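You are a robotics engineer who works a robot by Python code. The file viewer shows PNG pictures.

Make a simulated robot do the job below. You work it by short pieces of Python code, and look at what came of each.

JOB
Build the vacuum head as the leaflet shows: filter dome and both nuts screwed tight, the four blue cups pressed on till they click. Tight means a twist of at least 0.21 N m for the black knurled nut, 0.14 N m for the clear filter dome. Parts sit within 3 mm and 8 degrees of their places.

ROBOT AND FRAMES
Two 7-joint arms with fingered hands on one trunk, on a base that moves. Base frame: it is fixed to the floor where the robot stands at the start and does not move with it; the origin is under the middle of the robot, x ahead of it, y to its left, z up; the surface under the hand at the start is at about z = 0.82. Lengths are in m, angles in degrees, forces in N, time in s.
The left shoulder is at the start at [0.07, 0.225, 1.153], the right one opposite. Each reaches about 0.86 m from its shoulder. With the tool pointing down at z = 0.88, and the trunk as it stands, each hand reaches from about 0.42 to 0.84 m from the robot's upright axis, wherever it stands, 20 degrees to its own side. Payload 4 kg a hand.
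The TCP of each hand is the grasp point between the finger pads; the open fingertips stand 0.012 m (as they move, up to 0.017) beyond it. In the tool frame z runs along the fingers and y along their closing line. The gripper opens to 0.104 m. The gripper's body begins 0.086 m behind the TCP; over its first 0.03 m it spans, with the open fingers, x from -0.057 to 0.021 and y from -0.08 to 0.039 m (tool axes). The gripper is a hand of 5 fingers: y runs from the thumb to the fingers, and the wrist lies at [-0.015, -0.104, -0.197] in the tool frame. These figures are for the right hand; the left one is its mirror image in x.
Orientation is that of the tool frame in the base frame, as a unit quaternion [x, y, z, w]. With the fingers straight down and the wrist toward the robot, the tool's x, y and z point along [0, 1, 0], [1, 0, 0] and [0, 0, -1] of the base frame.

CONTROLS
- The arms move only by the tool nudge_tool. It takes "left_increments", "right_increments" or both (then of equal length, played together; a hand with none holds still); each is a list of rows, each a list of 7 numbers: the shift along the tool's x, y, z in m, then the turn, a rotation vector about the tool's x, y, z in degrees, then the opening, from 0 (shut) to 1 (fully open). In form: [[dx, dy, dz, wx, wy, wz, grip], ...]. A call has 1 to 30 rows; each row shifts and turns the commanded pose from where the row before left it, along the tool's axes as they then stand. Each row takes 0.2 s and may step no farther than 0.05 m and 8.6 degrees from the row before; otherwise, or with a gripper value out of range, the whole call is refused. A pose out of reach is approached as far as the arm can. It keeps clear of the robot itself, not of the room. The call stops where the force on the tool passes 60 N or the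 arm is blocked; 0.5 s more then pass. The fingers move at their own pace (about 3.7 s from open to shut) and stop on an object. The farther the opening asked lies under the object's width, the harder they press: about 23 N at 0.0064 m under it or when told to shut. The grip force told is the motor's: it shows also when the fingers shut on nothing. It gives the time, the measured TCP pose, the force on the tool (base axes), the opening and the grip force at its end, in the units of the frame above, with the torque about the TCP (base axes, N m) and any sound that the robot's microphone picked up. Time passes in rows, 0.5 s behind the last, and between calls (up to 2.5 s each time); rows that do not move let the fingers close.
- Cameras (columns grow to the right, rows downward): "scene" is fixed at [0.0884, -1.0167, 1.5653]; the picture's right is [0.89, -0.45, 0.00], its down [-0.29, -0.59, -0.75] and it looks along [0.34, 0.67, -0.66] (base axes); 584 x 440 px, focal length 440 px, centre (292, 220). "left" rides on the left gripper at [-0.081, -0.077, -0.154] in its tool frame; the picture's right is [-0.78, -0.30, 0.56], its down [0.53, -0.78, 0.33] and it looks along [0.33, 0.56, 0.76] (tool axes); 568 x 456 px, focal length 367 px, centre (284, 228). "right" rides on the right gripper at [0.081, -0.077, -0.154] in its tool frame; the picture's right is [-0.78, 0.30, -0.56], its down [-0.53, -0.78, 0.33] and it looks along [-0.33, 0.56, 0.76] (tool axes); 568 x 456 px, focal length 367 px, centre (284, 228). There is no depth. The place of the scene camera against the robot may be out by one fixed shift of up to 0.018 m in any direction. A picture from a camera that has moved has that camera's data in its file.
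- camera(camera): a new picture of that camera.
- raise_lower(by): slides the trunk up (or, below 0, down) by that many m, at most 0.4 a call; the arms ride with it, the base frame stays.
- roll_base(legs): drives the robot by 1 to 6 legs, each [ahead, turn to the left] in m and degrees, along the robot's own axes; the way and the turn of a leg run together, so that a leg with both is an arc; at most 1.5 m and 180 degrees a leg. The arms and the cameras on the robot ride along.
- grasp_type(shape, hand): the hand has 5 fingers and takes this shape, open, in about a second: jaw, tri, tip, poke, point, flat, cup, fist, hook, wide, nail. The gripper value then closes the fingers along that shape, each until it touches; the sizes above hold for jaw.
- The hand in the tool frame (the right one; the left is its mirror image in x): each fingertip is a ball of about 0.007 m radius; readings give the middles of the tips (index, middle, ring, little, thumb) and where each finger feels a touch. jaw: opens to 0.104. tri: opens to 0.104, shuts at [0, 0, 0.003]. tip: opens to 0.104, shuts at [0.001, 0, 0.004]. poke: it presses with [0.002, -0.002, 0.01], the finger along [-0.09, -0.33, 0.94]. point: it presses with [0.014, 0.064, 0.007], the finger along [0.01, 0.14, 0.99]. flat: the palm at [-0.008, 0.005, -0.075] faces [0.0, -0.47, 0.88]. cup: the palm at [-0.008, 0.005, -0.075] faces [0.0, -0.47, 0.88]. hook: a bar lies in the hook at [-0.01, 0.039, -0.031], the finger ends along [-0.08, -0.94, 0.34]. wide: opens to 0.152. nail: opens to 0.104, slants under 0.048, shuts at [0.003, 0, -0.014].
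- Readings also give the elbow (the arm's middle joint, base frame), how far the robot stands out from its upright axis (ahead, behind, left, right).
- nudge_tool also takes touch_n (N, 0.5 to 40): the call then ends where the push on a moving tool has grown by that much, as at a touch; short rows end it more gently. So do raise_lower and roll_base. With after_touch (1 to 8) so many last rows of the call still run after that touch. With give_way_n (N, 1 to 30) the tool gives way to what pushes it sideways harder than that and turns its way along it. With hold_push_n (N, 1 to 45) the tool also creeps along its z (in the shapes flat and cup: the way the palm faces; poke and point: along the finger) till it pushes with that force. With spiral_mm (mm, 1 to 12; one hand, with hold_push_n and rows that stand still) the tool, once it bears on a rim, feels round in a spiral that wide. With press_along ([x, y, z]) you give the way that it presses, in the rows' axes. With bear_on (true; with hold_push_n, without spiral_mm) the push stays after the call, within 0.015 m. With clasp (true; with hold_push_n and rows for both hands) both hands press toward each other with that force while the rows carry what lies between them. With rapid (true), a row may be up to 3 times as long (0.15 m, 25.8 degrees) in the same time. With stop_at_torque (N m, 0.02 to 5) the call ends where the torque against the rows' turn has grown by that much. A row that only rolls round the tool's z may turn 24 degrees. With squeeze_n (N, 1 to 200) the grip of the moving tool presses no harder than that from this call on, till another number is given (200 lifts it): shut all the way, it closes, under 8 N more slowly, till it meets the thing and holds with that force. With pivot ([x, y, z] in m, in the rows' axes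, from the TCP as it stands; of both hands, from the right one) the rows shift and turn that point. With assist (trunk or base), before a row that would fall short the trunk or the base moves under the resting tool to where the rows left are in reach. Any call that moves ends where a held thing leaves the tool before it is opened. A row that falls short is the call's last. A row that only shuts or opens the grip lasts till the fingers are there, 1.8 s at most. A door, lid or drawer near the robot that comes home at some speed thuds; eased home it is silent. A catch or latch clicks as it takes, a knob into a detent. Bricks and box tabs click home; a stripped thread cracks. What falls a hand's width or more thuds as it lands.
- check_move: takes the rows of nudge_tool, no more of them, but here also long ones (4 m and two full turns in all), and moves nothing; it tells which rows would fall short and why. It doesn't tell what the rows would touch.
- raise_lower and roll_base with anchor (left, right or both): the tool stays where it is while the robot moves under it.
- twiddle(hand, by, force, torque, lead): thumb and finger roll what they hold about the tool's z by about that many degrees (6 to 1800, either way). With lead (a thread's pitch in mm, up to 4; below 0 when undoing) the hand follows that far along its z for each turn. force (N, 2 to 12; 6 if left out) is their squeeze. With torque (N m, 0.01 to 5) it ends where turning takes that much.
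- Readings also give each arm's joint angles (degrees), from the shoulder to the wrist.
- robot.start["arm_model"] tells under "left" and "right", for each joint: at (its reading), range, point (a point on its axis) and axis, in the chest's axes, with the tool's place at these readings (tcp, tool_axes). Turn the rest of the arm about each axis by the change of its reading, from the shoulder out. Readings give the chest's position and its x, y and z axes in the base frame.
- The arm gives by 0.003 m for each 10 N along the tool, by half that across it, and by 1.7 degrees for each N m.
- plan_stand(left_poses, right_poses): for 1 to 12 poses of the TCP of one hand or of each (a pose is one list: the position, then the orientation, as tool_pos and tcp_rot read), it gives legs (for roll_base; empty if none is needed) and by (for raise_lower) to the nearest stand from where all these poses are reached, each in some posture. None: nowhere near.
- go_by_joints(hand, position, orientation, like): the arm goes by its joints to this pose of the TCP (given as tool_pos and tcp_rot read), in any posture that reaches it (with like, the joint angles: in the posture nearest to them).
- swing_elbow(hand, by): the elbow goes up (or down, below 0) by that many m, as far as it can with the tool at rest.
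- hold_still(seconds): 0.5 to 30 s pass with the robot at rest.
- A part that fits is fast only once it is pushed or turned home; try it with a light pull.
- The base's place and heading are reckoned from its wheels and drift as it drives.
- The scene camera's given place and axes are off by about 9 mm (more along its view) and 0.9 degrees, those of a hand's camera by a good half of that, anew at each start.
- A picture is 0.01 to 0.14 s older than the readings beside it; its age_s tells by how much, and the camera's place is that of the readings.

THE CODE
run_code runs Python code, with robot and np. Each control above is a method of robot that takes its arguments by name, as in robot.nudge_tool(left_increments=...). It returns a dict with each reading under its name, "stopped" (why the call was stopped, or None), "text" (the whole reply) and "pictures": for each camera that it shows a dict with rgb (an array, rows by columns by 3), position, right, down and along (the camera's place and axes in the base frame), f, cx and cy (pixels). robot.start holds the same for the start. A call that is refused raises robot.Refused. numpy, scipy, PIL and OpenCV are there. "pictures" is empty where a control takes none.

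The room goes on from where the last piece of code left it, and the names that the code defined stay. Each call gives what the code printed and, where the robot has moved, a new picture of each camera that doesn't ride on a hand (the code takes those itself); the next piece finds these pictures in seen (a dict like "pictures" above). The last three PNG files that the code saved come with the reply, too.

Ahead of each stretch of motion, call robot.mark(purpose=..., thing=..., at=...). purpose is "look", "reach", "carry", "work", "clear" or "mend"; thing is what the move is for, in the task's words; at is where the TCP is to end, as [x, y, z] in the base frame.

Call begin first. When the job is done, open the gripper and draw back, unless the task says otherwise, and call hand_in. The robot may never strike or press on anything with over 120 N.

Request:
begin()

```text
The code runs in /workdir/runs/start0.
time_s: 0.0
left_tool_pos: [0.5814, -0.0327, 1.1727]
left_tcp_rot: [0.707, 0.707, 0.0, 0.001]
left_force: [-0.8, 0.2, -0.6]
left_wrist_torque: [0.03, 0.01, -0.02]
left_width: 0.1035
left_grasp_force: 0.2
left_shape: jaw
left_fingertips: [[-0.0058, 0.0577, 0.0029], [0.0115, 0.0588, 0.0032], [0.0277, 0.0599, -0.0007], [0.0427, 0.0573, -0.0187], [-0.0003, -0.0593, 0.0021]]
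left_joint angles: [95.8, 3.5, -57.0, 78.6, 51.1, -109.2, 58.8]
left_elbow: [0.3994, 0.2285, 1.1993]
right_tool_pos: [0.3186, -0.4222, 1.1164]
right_tcp_rot: [0.706, 0.708, 0.0, 0.0]
right_force: [-0.3, -0.3, 0.1]
right_wrist_torque: [-0.03, -0.03, 0.01]
right_width: 0.1034
right_grasp_force: 0.0
right_shape: jaw
right_fingertips: [[0.0065, 0.0579, 0.0031], [-0.0106, 0.0593, 0.0039], [-0.0288, 0.0586, 0.0002], [-0.0435, 0.0576, -0.0187], [0.0001, -0.0586, 0.0022]]
right_joint angles: [-4.2, 70.1, 60.5, 130.9, 89.9, -112.7, 25.2]
right_elbow: [0.0724, -0.5402, 1.0579]
trunk travel left (down, up): [-0.648, 0.292]
robot x, y, heading: [0.0009, 0.0005, 0.2]
stands out: [0.658, 0.27, 0.308, 0.611]
chest position: [0.0, -0.0007, 1.1527]
chest axes: [[1.0, 0.0, -0.0002], [0.0, 1.0, 0.0002], [0.0002, -0.0002, 1.0]]
at 0 s; pictures: scene
```

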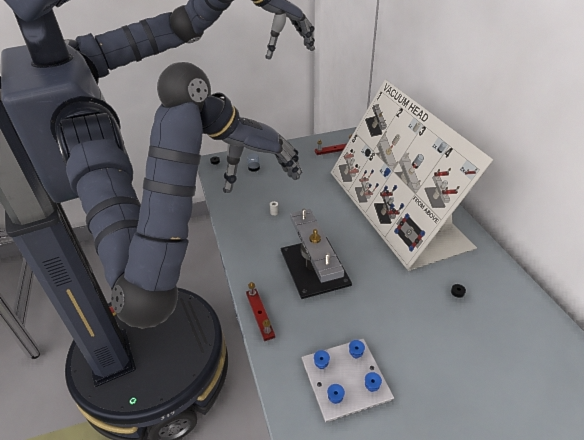

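```python
from PIL import Image
import cv2
print(robot.start.keys())
print(robot.start['arm_model'])
P={}
for c in ['scene','left','right']:
    r=robot.camera(camera=c)
    p=r['pictures'][c]; P[c]=p
    print(c,{k:v for k,v in p.items() if k!='rgb'})
    Image.fromarray(p['rgb']).resize((p['rgb'].shape[1]*2,p['rgb'].shape[0]*2),Image.LANCZOS).save(c+'.png')
```

```text
dict_keys(['stopped', 'text', 'time_s', 'left_tool_pos', 'left_tcp_rot', 'left_force', 'left_wrist_torque', 'left_width', 'left_grasp_force', 'left_shape', 'left_fingertips', 'left_joint angles', 'left_elbow', 'right_tool_pos', 'right_tcp_rot', 'right_force', 'right_wrist_torque', 'right_width', 'right_grasp_force', 'right_shape', 'right_fingertips', 'right_joint angles', 'right_elbow', 'trunk travel left (down, up)', 'robot x, y, heading', 'stands out', 'chest position', 'chest axes', 'pictures', 'arm_model'])
{'left': {'at': [95.84, 3.53, -57.01, 78.56, 51.08, -109.16, 58.84], 'range': [[-66.0, 170.0], [-23.0, 147.0], [-147.0, 147.0], [2.0, 144.0], [-164.0, 164.0], [-115.0, 115.0], [-172.0, 172.0]], 'point': [[0.0698, 0.1552, 0.0], [0.0698, 0.2252, 0.0], [0.1681, 0.2313, 0.0101], [0.3974, 0.2288, 0.0445], [0.436, 0.1532, 0.0995], [0.4767, -0.0172, 0.2168], [0.5098, -0.0172, 0.1729]], 'axis': [[0.0, -1.0, 0.0002], [-0.1018, 0.0002, 0.9948], [-0.9929, -0.0616, -0.1016], [0.1188, -0.5437, -0.8309], [-0.193, 0.8082, -0.5564], [-0.6832, -0.5177, -0.515], [-0.6019, -0.0001, 0.7985]], 'slides': [False, False, False, False, False, False, False], 'tcp': [0.5812, -0.0322, 0.0196], 'tool_axes': [[-0.0003, 1.0, -0.0002], [1.0, 0.0003, 0.0002], [0.0002, -0.0002, -1.0]]}, 'right': {'at': [-4.15, 70.13, 60.47, 130.95, 89.93, -112.74, 25.18], 'range': [[-66.0, 170.0], [-23.0, 147.0], [-147.0, 147.0], [2.0, 144.0], [-164.0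, 164.0], [-115.0, 115.0], [-172.0, 172.0]], 'point': [[0.0698, -0.1548, 0.0001], [0.0698, -0.2248, 0.0001], [0.0674, -0.3179, -0.0334], [0.0727, -0.5411, -0.0961], [0.1224, -0.5201, -0.0104], [0.2135, -0.4373, 0.1607], [0.2467, -0.4372, 0.1168]], 'axis': [[0.0, -1.0, 0.0002], [-0.9974, 0.0, 0.0723], [-0.0246, -0.9406, -0.3387], [-0.8343, -0.1674, 0.5253], [0.4321, 0.3932, 0.8116], [0.3414, -0.9043, 0.2563], [0.6028, 0.0013, -0.7979]], 'slides': [False, False, False, False, False, False, False], 'tcp': [0.3182, -0.422, -0.0365], 'tool_axes': [[-0.0021, 1.0, 0.0001], [1.0, 0.0021, 0.0012], [0.0012, 0.0001, -1.0]]}}
scene {'position': array([ 0.0884, -1.0167,  1.5653]), 'right': array([ 0.8944, -0.4474,  0.    ]), 'down': array([-0.2943, -0.5884, -0.7531]), 'along': array([ 0.3369,  0.6736, -0.6579]), 'f': 439.7, 'cx': 292.0, 'cy': 220.0, 'age_s': 0.057}
left {'position': array([ 0.5049, -0.1145,  1.3268]), 'right': array([-0.2962, -0.776 , -0.5569]), 'down': array([-0.7775,  0.5345, -0.3313]), 'along': array([ 0.5549,  0.3349, -0.7615]), 'f': 367.4, 'cx': 284.0, 'cy': 228.0, 'age_s': 0.04}
right {'position': array([ 0.2412, -0.3424,  1.2719]), 'right': array([ 0.2969, -0.7763,  0.5561]), 'down': array([-0.7759, -0.5356, -0.3334]), 'along': array([ 0.5566, -0.3325, -0.7613]), 'f': 367.4, 'cx': 284.0, 'cy': 228.0, 'age_s': 0.047}
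at 0 s; pictures: scene.png, left.png, right.png
```

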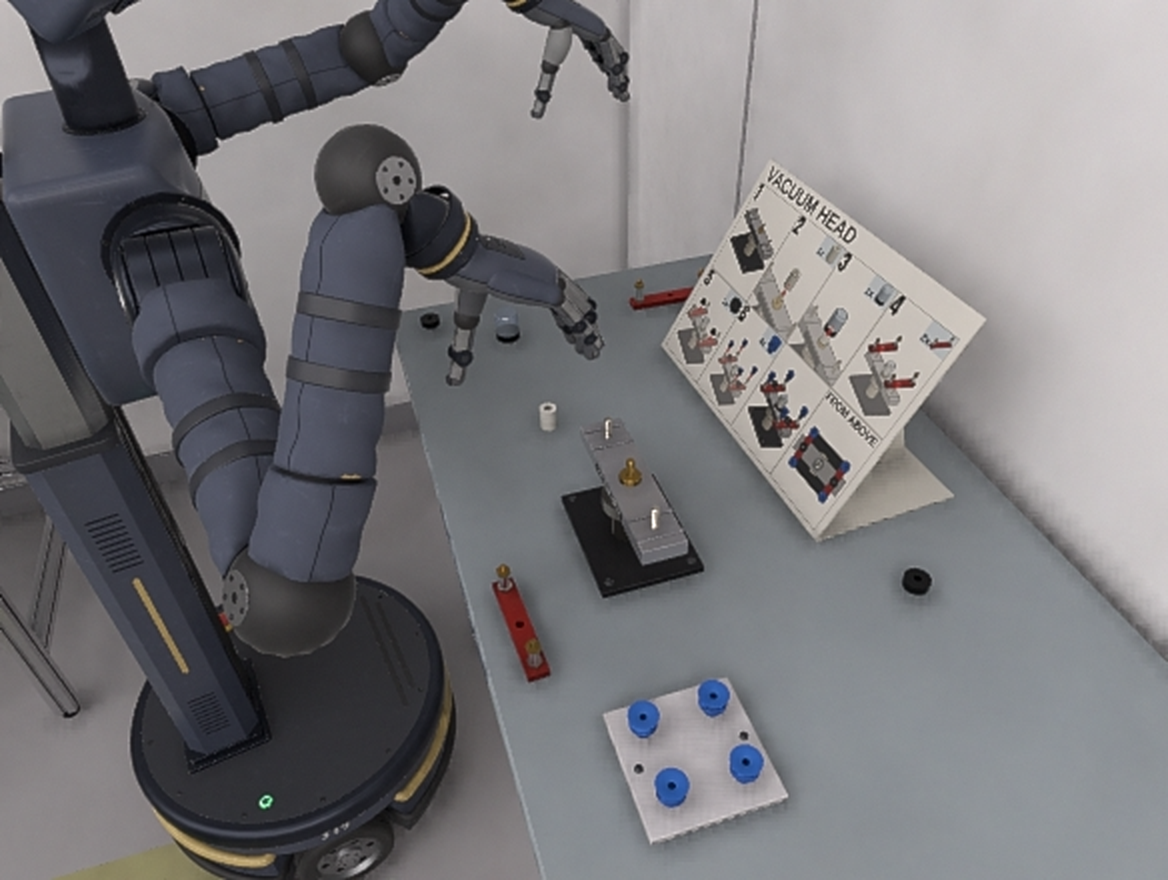

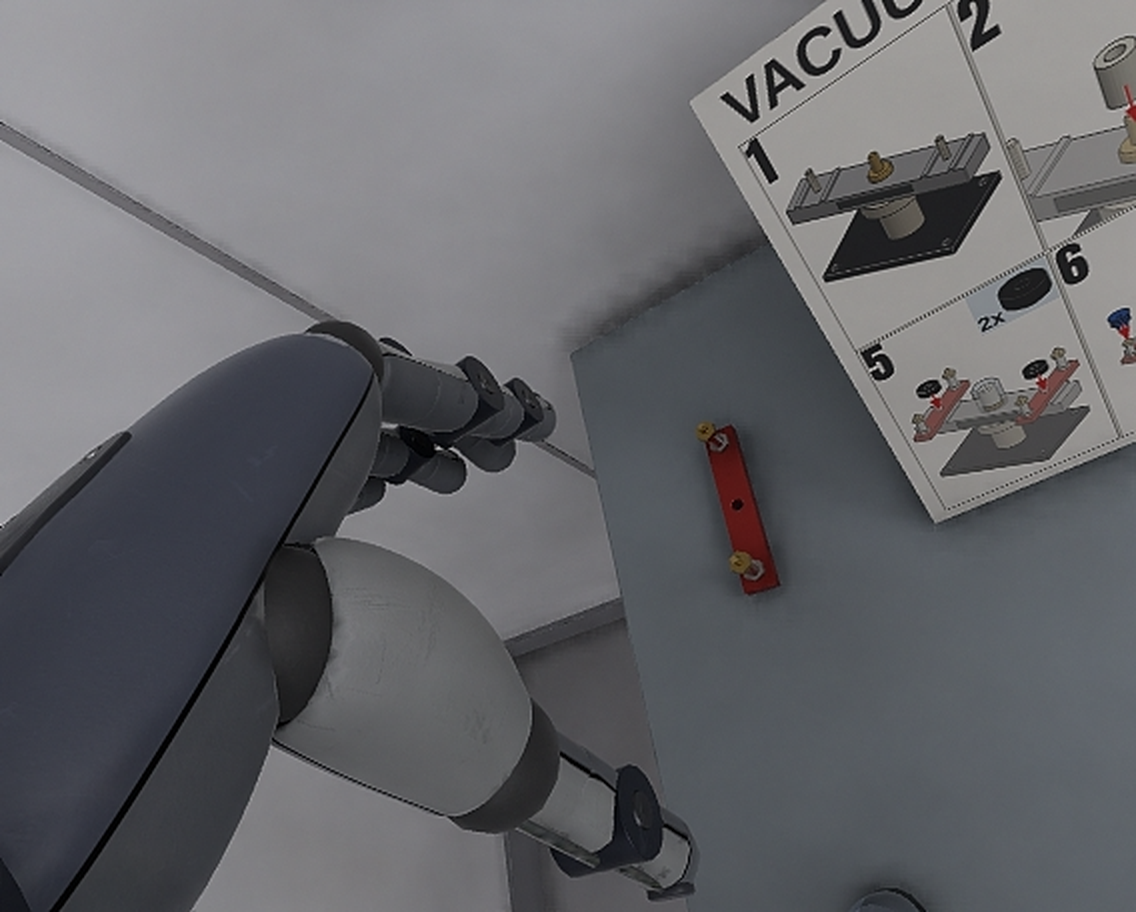

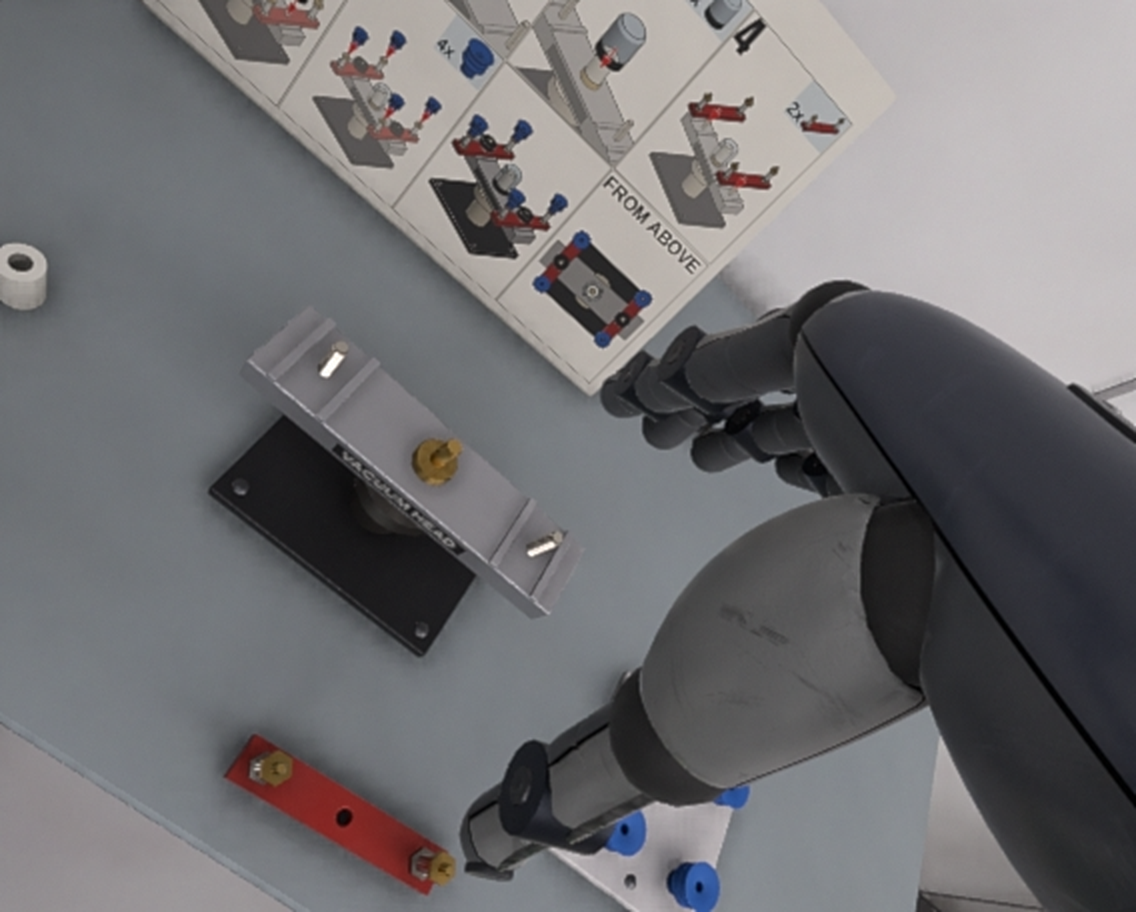

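```python
def avgpic(c,n=6):
    ims=[]
    for i in range(n):
        r=robot.camera(camera=c); p=r['pictures'][c]; ims.append(p['rgb'].astype(np.float32))
    p=dict(p); p['rgb']=np.clip(np.mean(ims,0),0,255).astype(np.uint8); p['t']=r.get('time_s')
    return p
for c in P: P[c]=avgpic(c,3)
print(P['right']['t'])
P0=dict(P)
def crop(p,x0,y0,x1,y1,s,name,gain=1.0):
    im=p['rgb'] if isinstance(p,dict) else p
    im=np.clip(im.astype(np.float32)*gain,0,255).astype(np.uint8)
    I=Image.fromarray(im).crop((x0,y0,x1,y1)).resize((int((x1-x0)*s),int((y1-y0)*s)),Image.BICUBIC)
    if name: I.save(name)
    return I
src=np.float32([[385.5,80],[492.5,160],[409,270],[331,174]])
dst=np.float32([[0,0],[1400,0],[1400,1000],[0,1000]])
H=cv2.getPerspectiveTransform(src,dst)
Image.fromarray(cv2.warpPerspective(P['scene']['rgb'],H,(1400,1000),flags=cv2.INTER_CUBIC)).save('a.png')
crop(P['right'],80,0,450,200,4,'b.png')
crop(P['left'],340,0,568,270,4.5,'c.png',1.5)
```

```text
None
at 0 s; pictures: a.png, b.png, c.png
```

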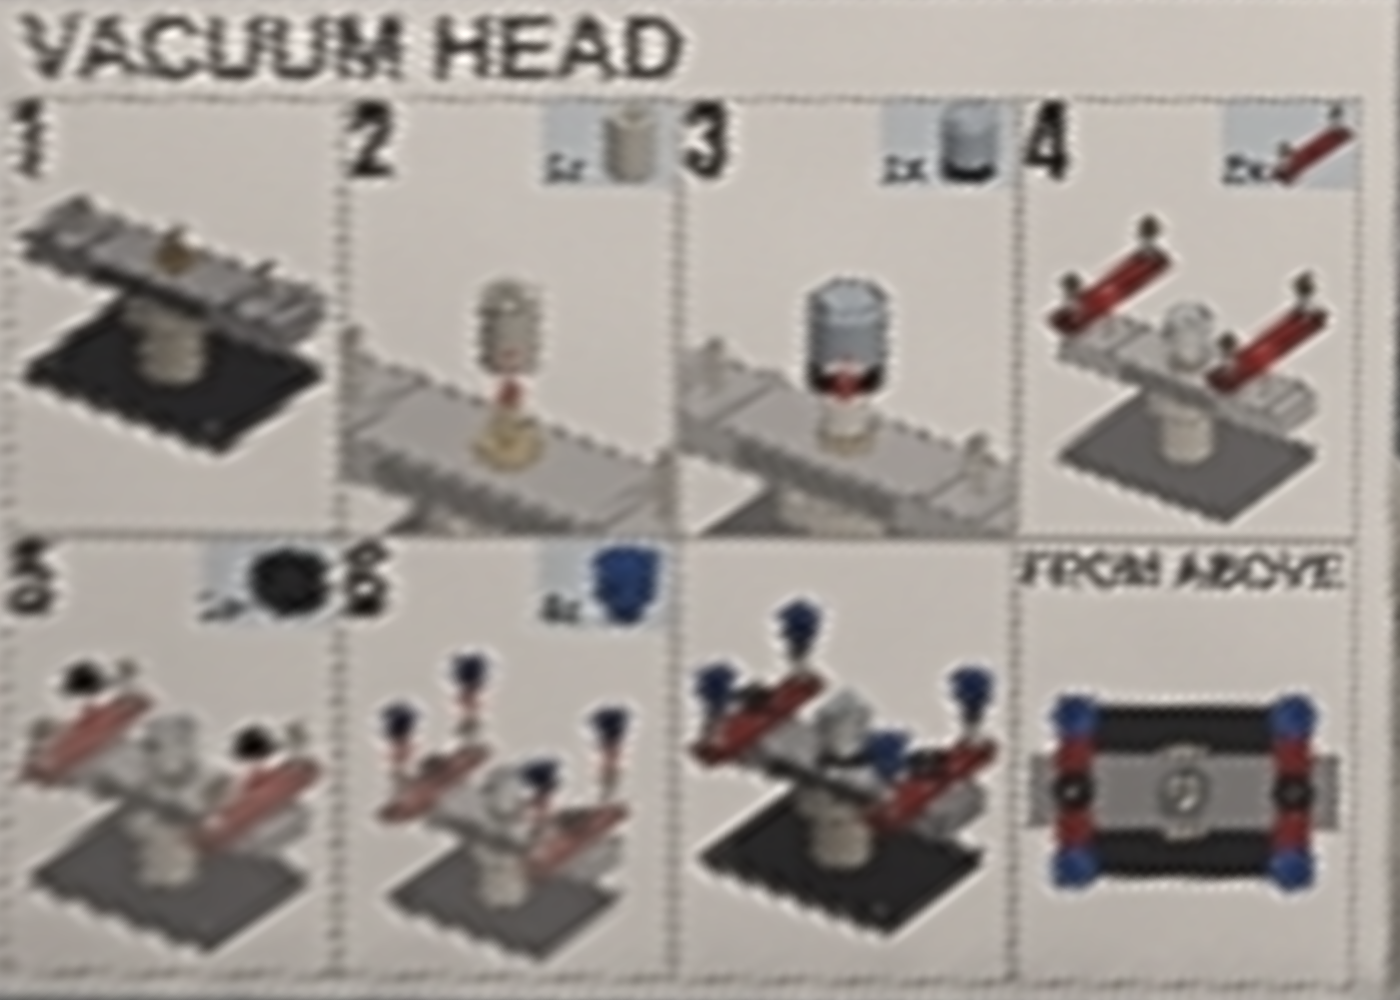

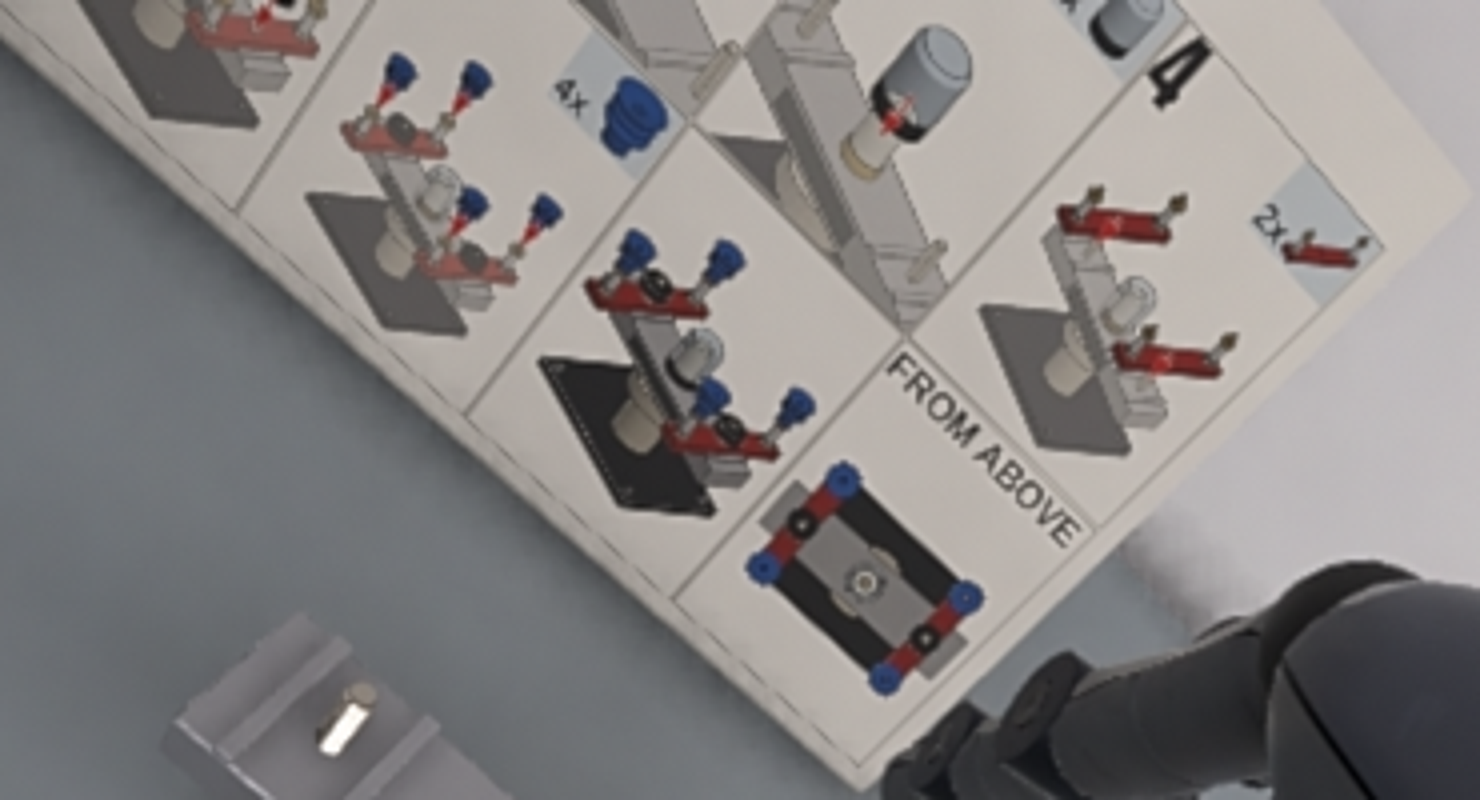

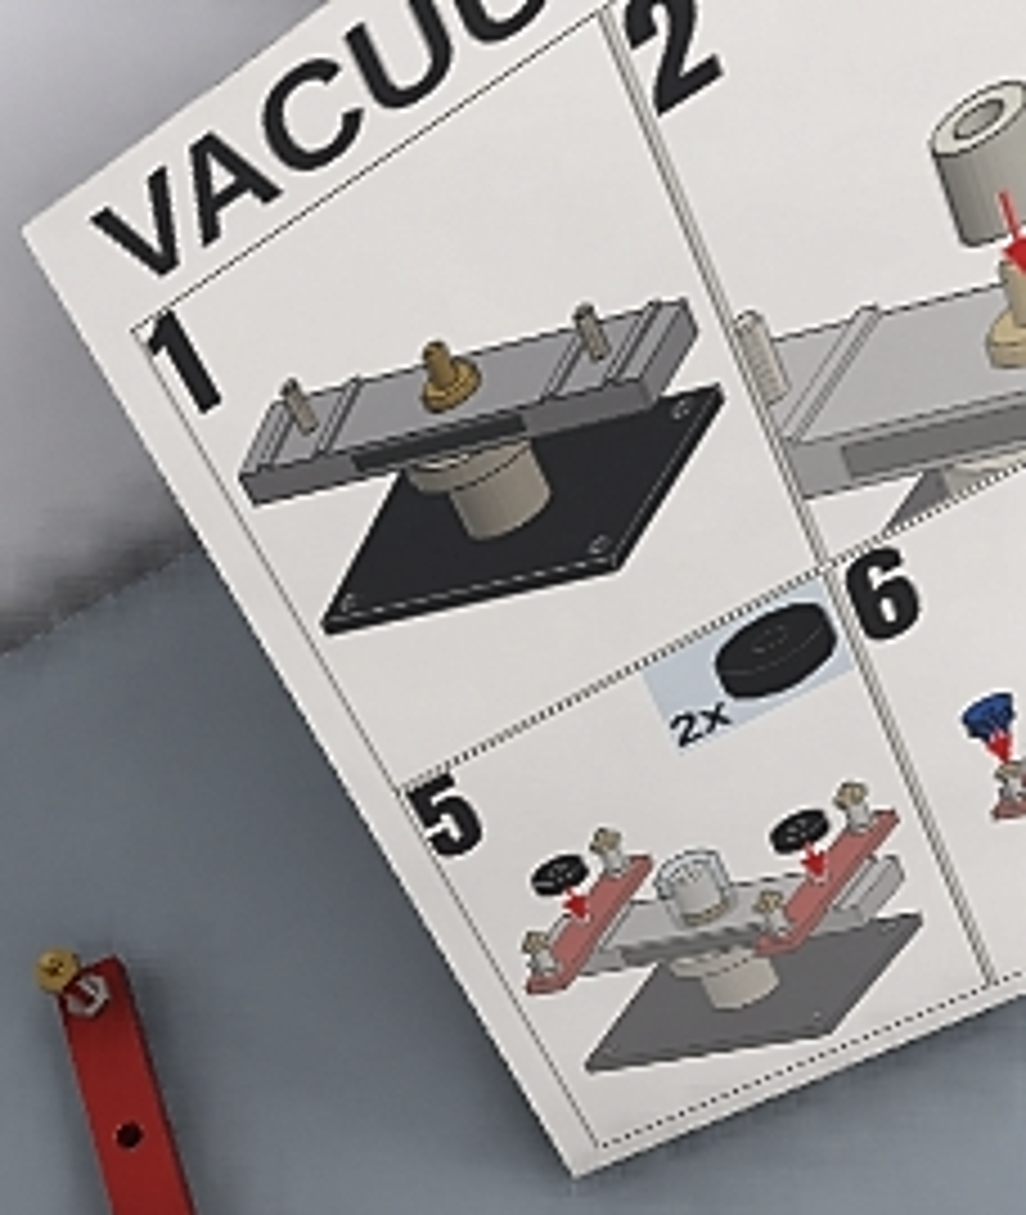

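```python
from PIL import ImageDraw
from scipy.spatial.transform import Rotation as Rot
def gcrop(p,x0,y0,x1,y1,s,name=None,gain=1.0,step=10,pts=None,gamma=1.0):
    im=p['rgb']
    im=np.clip(255*(im.astype(np.float32)*gain/255)**gamma,0,255).astype(np.uint8)
    I=Image.fromarray(im).crop((x0,y0,x1,y1)).resize((int((x1-x0)*s),int((y1-y0)*s)),Image.BICUBIC)
    d=ImageDraw.Draw(I)
    W,Hh=I.size
    for x in range((x0//step+1)*step,x1,step):
        d.line([((x-x0)*s,0),((x-x0)*s,8)],fill=(255,255,0)); d.text(((x-x0)*s+2,8),str(x),fill=(255,255,0))
        for y in range((y0//step+1)*step,y1,step):
            d.point([((x-x0)*s+i,(y-y0)*s+j) for i in (-1,0) for j in (-1,0)],fill=(0,255,0))
    for y in range((y0//step+1)*step,y1,step):
        d.line([(0,(y-y0)*s),(8,(y-y0)*s)],fill=(255,255,0)); d.text((10,(y-y0)*s-5),str(y),fill=(255,255,0))
    if pts is not None:
        for q in pts:
            u,v=(q[0]-x0)*s,(q[1]-y0)*s
            d.ellipse([u-1,v-1,u+1,v+1],fill=(255,0,255))
    if name: I.save(name)
    return I
# continuous pixel coordinates: pixel i spans [i,i+1)
def ray(p,u,v):
    d=p['along']+p['right']*(u-p['cx'])/p['f']+p['down']*(v-p['cy'])/p['f']
    return np.array(p['position']),d/np.linalg.norm(d)
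def onz(p,u,v,z):
    o,d=ray(p,u,v); return o+d*(z-o[2])/d[2]
def proj(p,X):
    X=np.asarray(X,float)-p['position']
    return np.stack([p['cx']+p['f']*(X@p['right'])/(X@p['along']),p['cy']+p['f']*(X@p['down'])/(X@p['along'])],-1)
def tri(obs):
    A=np.zeros((3,3));b=np.zeros(3)
    for p,u,v in obs:
        o,d=ray(p,u,v);M=np.eye(3)-np.outer(d,d);A+=M;b+=M@o
    X=np.linalg.solve(A,b)
    return X,[np.round(proj(p,X)-[u,v],1) for p,u,v in obs]
np.set_printoptions(precision=4,suppress=True,linewidth=150)
gcrop(P['scene'],235,190,365,345,8,'a.png')
gcrop(P['right'],0,100,310,456,4,'b.png',step=20)
gcrop(P['scene'],195,125,355,225,9,'c.png')
```

```text
at 0 s; pictures: a.png, b.png, c.png
```

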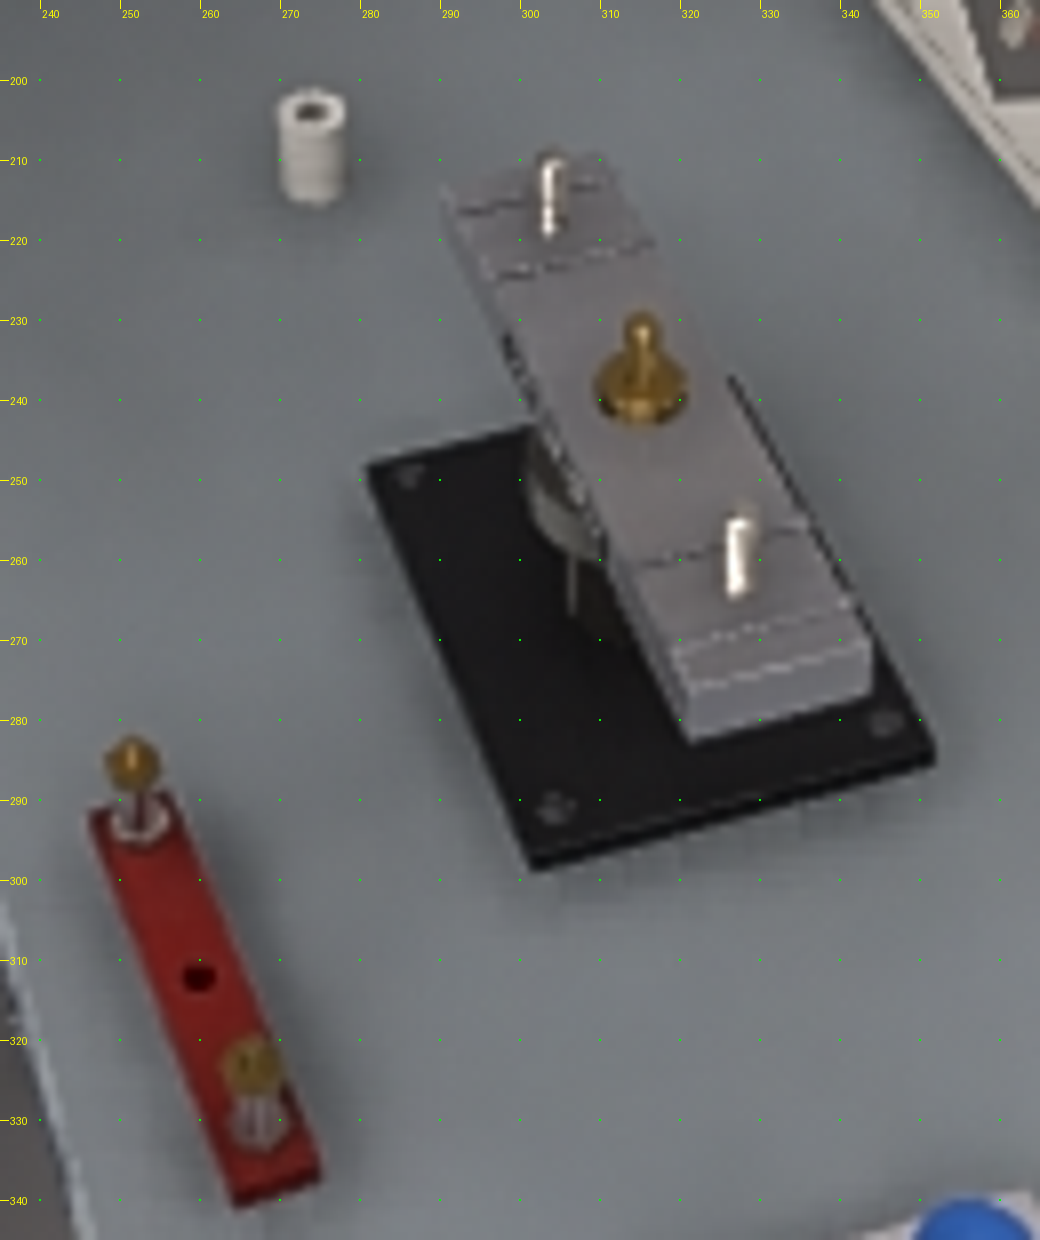

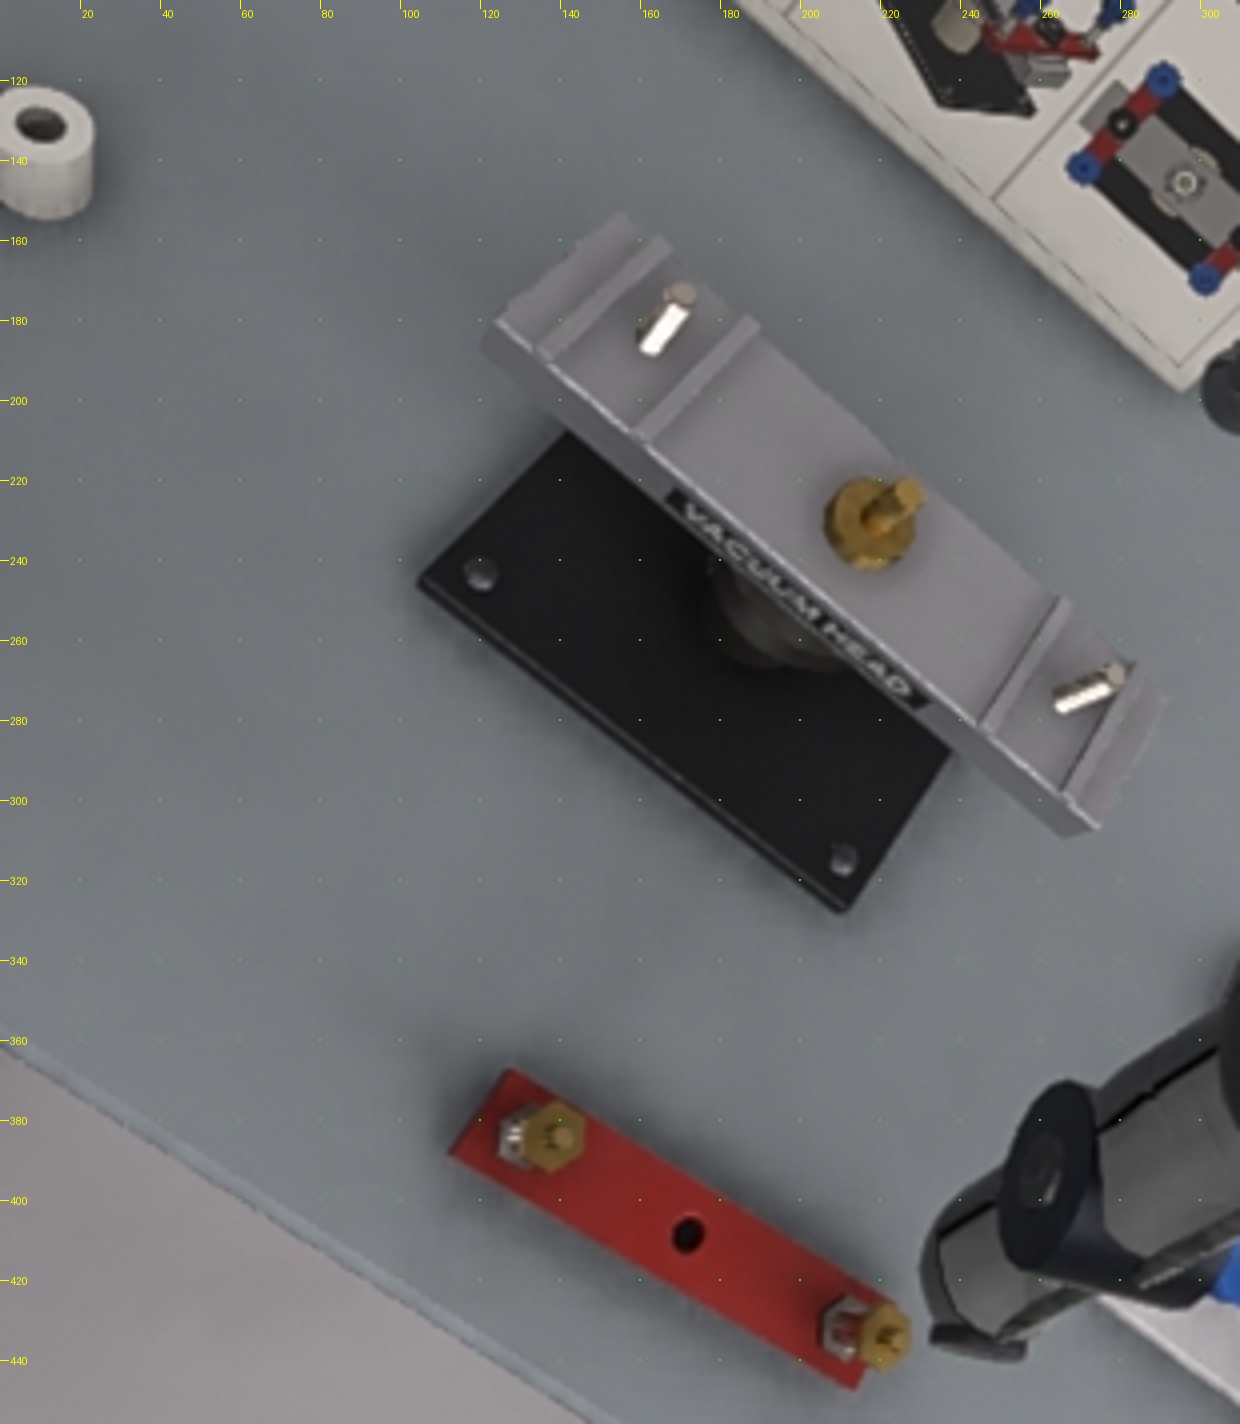

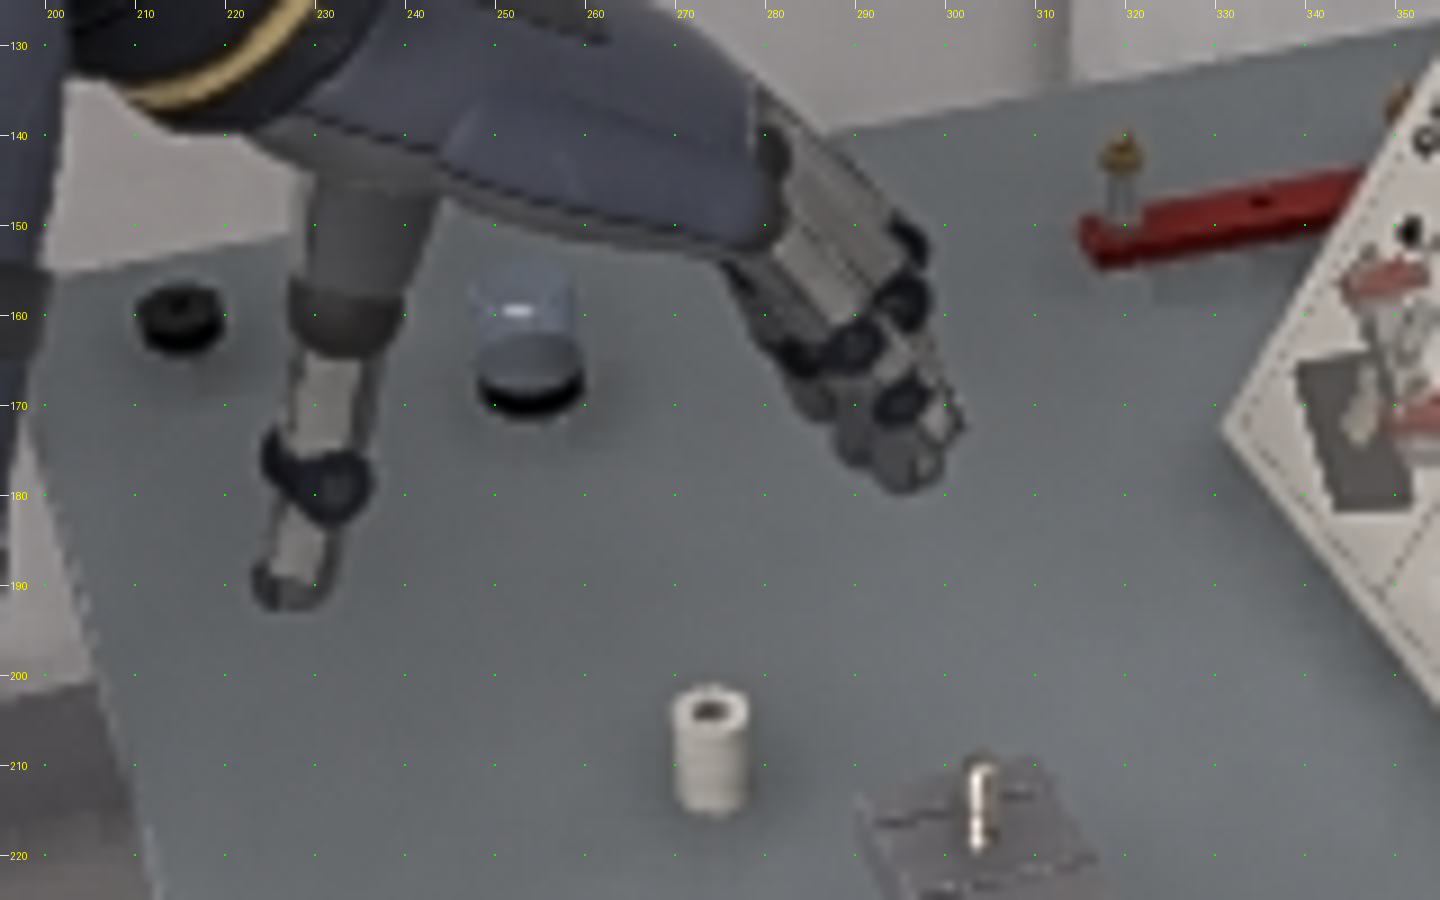

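```python
S,R,L=P['scene'],P['right'],P['left']
corr={'filter_top':((273.9,204.0),(10.3,131.0)),
'studL_top':((304.2,209.3),(170.3,173.4)),
'studR_top':((327.8,253.9),(278.8,268.7)),
'spig_top':((315.3,230.3),(227.0,223.0)),
'barR_hole':((259.8,312.1),(172.0,408.7)),
'bolt1':((286,249.3),(120.3,243)),
'bolt2':((304.4,291),(211,315)),
'plate_c':((280.6,248.3),(104.5,244.8)),
'beam_c':((321.5,276.2),(275,306.5)),
'beam_c2':((290,213.5),(124.3,179.8)),
'barb1':((251.4,283.0),(140.8,384.2)),
'leaf_br':((409,270),(295.5,197.8)),
}
for k,(a,b) in corr.items():
    print(k,*tri([(S,*a),(R,*b)]))
print('barL hole',tri([(S,335,147.5),(L,368.7,252.5)]))
print('leaf',tri([(S,330.7,172.8),(L,468,261.5)]),tri([(S,385.5,80),(L,345,51)]))
for k,(u,v) in {'nutL':(215,161.5),'dome':(254,167),'filter':(274,213),'nutR':(458,292),'cup':(321.5,364)}.items(): print(k,onz(S,u,v,0.82))
gcrop(S,295,325,405,425,10,'a.png')
gcrop(R,260,370,390,456,10,'b.png')
gcrop(L,330,195,480,456,5,'c.png',gain=1.6)
```

```text
filter_top [ 0.4536 -0.1873  0.8343] [array([ 1.3, -1. ]), array([-2.6,  3.3])]
studL_top [ 0.4574 -0.3475  0.9344] [array([ 1.4, -1.4]), array([-2.2,  3.7])]
studR_top [ 0.4298 -0.4986  0.94  ] [array([ 1.1, -1. ]), array([-1.4,  2.3])]
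spig_top [ 0.4436 -0.4234  0.9373] [array([ 1.3, -1.2]), array([-1.8,  3. ])]
barR_hole [ 0.2769 -0.4887  0.8269] [array([-0.7,  0.2]), array([ 0.8, -1.2])]
bolt1 [ 0.4103 -0.346   0.8246] [array([ 0.9, -0.6]), array([-1.3,  1.8])]
bolt2 [ 0.3857 -0.4836  0.8313] [array([ 0.4, -0.2]), array([-0.4,  0.7])]
plate_c [ 0.4016 -0.3327  0.8194] [array([ 0.6, -0.4]), array([-1. ,  1.3])]
beam_c [ 0.4019 -0.5238  0.9122] [array([ 0.9, -0.6]), array([-1. ,  1.6])]
beam_c2 [ 0.4389 -0.3138  0.9035] [array([ 1.6, -1.3]), array([-2.6,  4. ])]
barb1 [ 0.2826 -0.437   0.8614] [array([-0.4,  0.1]), array([ 0.5, -0.7])]
leaf_br [ 0.6254 -0.5343  0.8315] [array([ 0.6, -0.7]), array([-0.6,  1.1])]
barL hole (array([ 0.7439, -0.0092,  0.8255]), [array([-0., -0.]), array([-0. , -0.1])])
leaf (array([ 0.6643, -0.1171,  0.821 ]), [array([-0.3,  0.1]), array([-0.2, -0.7])]) (array([ 0.8075, -0.1321,  1.0845]), [array([ 0.7, -0.9]), array([1.5, 2.7])])
nutL [0.3816 0.0928 0.82  ]
dome [0.4762 0.0125 0.82  ]
filter [ 0.4403 -0.2075  0.82  ]
nutR [ 0.686  -0.6271  0.82  ]
cup [ 0.336  -0.6452  0.82  ]
at 0 s; pictures: a.png, b.png, c.png
```

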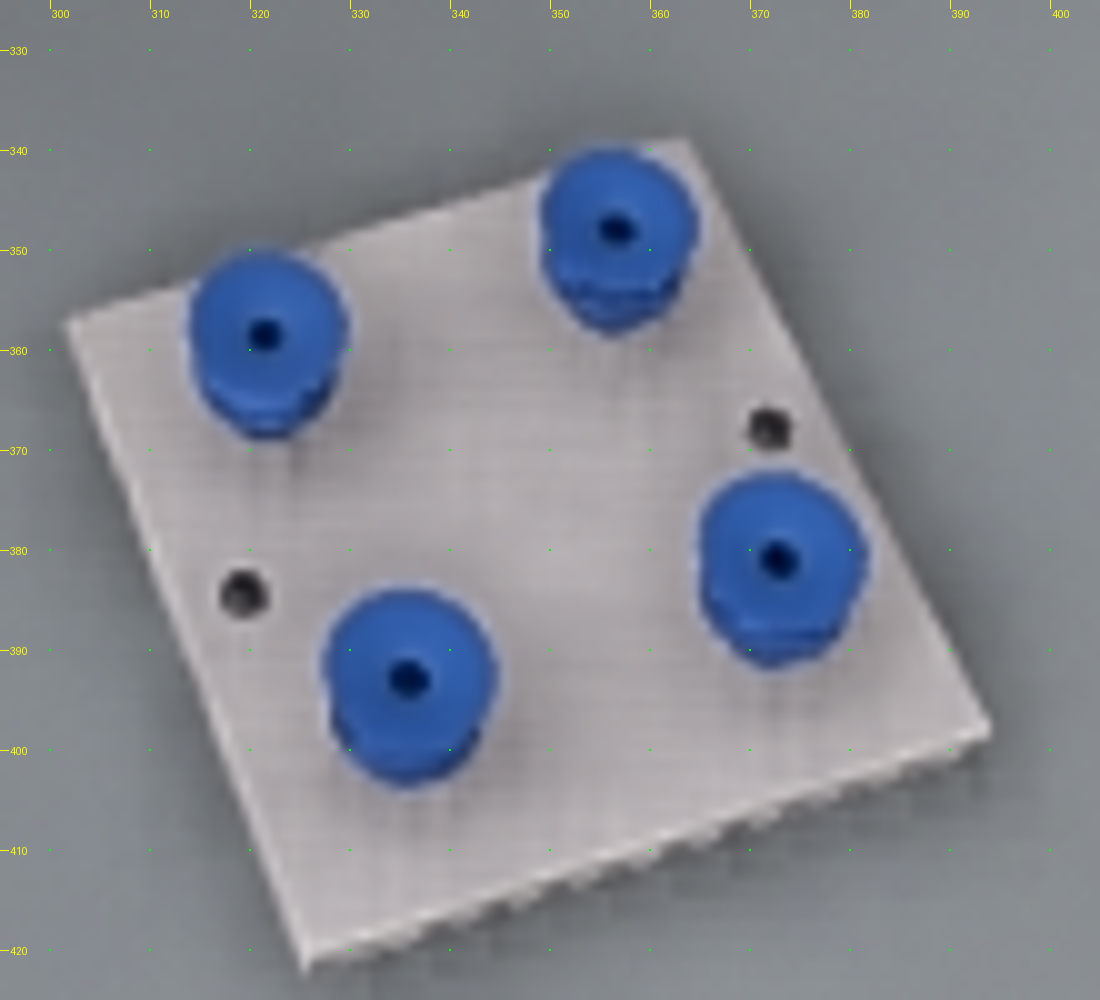

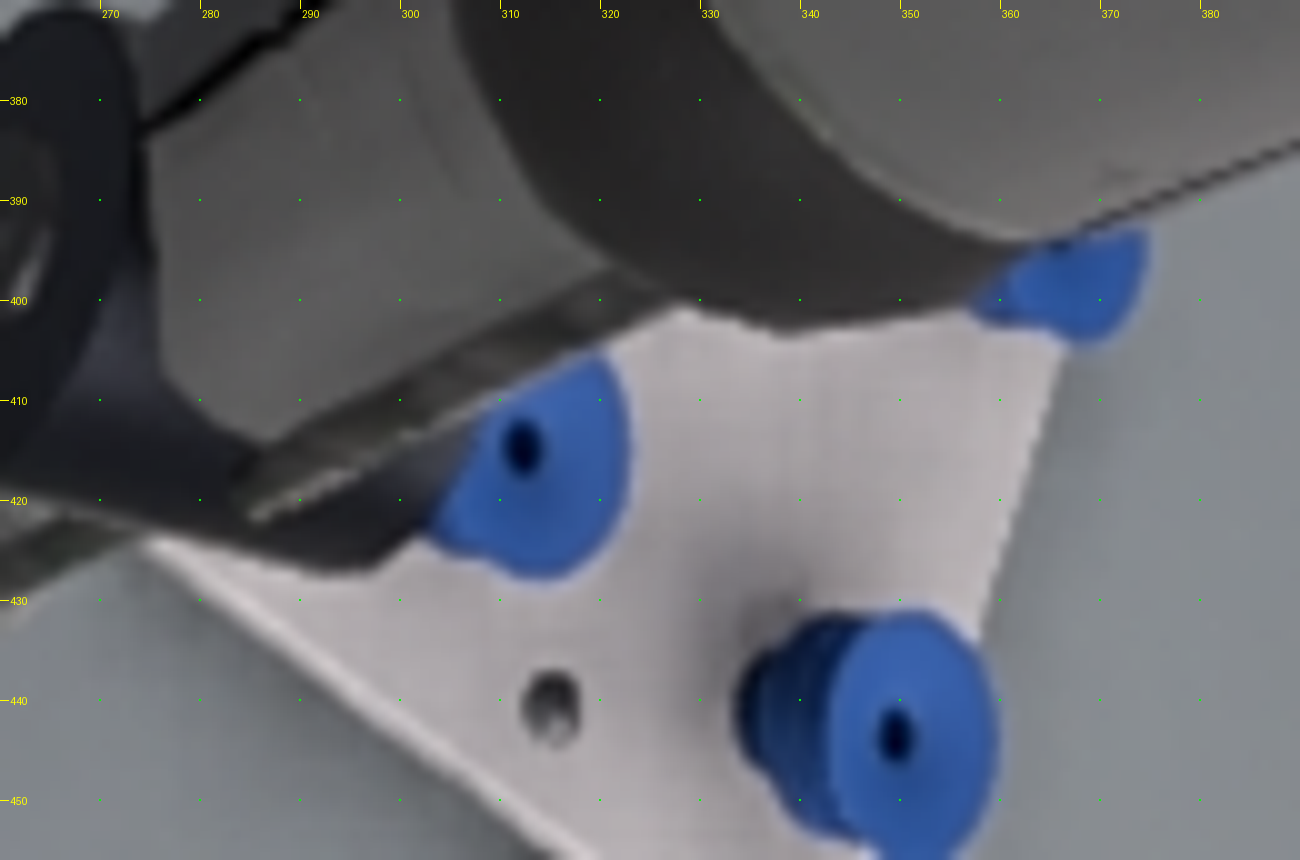

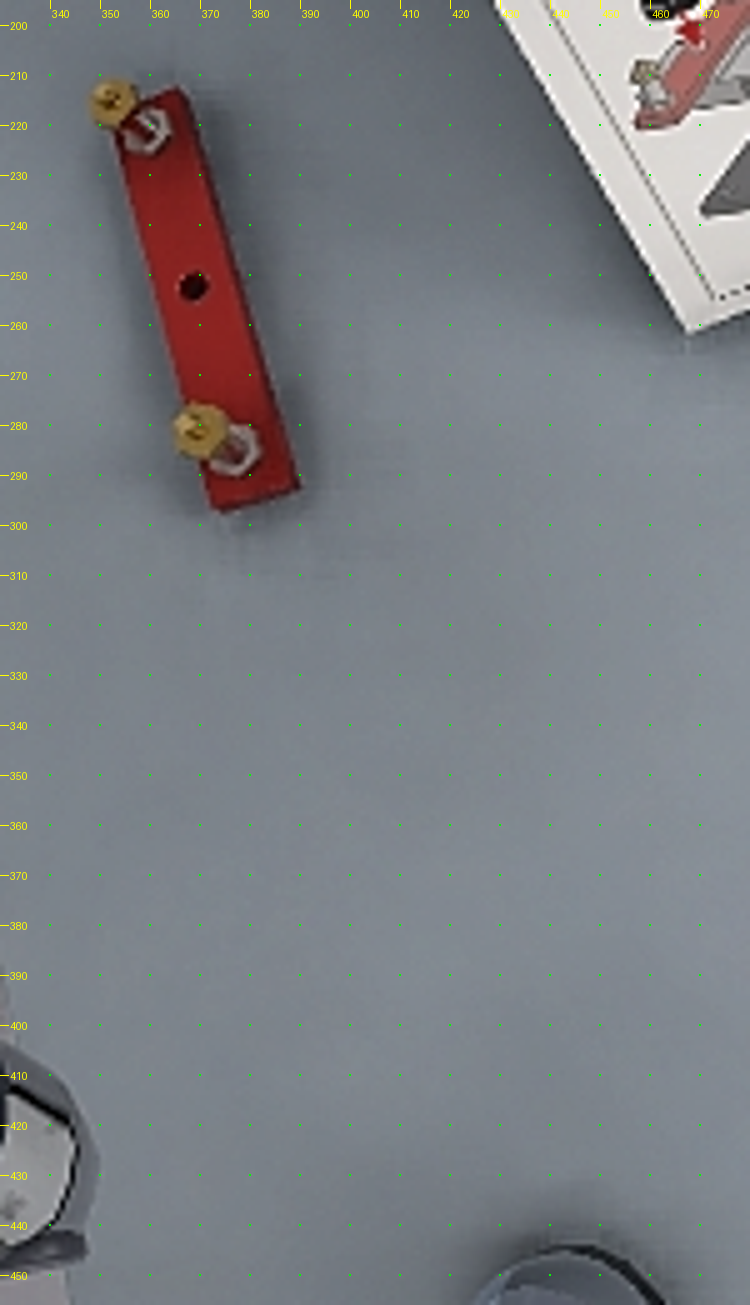

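```python
def Ryaw(psi):
    a=np.radians(psi); return np.array([[-np.sin(a),np.cos(a),0],[np.cos(a),np.sin(a),0],[0,0,-1.]])
def quat(Rm): return Rot.from_matrix(Rm).as_quat()
def pose(x,y,z,psi): return [x,y,z]+[float(v) for v in quat(Ryaw(psi))]
for u,v in [(198,170),(213,225),(235,303),(271,439),(200,155),(354,128),(583,330)]: print('edge',onz(S,u,v,0.82))
for u,v in [(0,358),(152,455)]: print('edgeR',onz(R,u,v,0.82))
print('barL',onz(L,359,221,0.828),onz(L,377,285,0.828))
print('barR',onz(R,120,377.5,0.828),onz(R,172,408.7,0.828))
print('leaf TR',tri([(S,492.5,160),(R,447.5,48.5)]))
poses={'filter':pose(.45,-.195,.845,20),'dome':pose(.476,.012,.85,30),'centre':pose(.444,-.423,.95,0),
'barR':pose(.277,-.489,.83,-5),'barL':pose(.744,-.009,.83,77),'sL':pose(.457,-.347,.93,80),'sR':pose(.43,-.5,.93,80),
'nutL':pose(.38,.09,.83,45),'nutR':pose(.686,-.627,.83,-25),'cup':pose(.33,-.72,.85,-30),'sLup':pose(.457,-.347,1.0,80)}
for k,v in poses.items():
    r=robot.plan_stand(right_poses=[v]); print(k,r['text'])
print(robot.plan_stand(right_poses=list(poses.values())))
```

```text
edge [0.3217 0.0723 0.82  ]
edge [ 0.2817 -0.181   0.82  ]
edge [ 0.2425 -0.4386  0.82  ]
edge [ 0.1949 -0.7267  0.82  ]
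edge [0.3519 0.1481 0.82  ]
edge [0.8698 0.0761 0.82  ]
edge [ 0.8415 -0.8139  0.82  ]
edgeR [ 0.2593 -0.3155  0.82  ]
edgeR [ 0.2298 -0.4913  0.82  ]
barL [ 0.7972 -0.019   0.828 ] [0.6928 0.0013 0.828 ]
barR [ 0.2832 -0.4214  0.828 ] [ 0.2755 -0.4881  0.828 ]
leaf TR (array([ 0.7592, -0.5466,  1.0966]), [array([ 0.8, -2.5]), array([-2.3,  3.9])])
filter legs: []
by: 0.0
dome legs: []
by: 0.0
centre legs: []
by: 0.0
barR legs: []
by: 0.0
barL legs: [[0.075, 0.0], [0.0, 30.0]]
by: 0.0
sL legs: []
by: 0.0
sR legs: [[0.0, -90.0], [0.075, 0.0], [0.0, 90.0]]
by: 0.0
nutL legs: []
by: 0.0
nutR legs: [[0.0, -63.4], [0.1677, 0.0], [0.0, 63.4]]
by: 0.0
cup legs: []
by: 0.0
sLup legs: []
by: 0.0
{'stopped': None, 'text': 'legs: [[0.0, -45.0], [0.1061, 0.0], [0.0, 75.0]]\nby: 0.1', 'legs': [[0.0, -45.0], [0.1061, 0.0], [0.0, 75.0]], 'by': 0.1, 'pictures': {}}
at 0 s; pictures: scene
```

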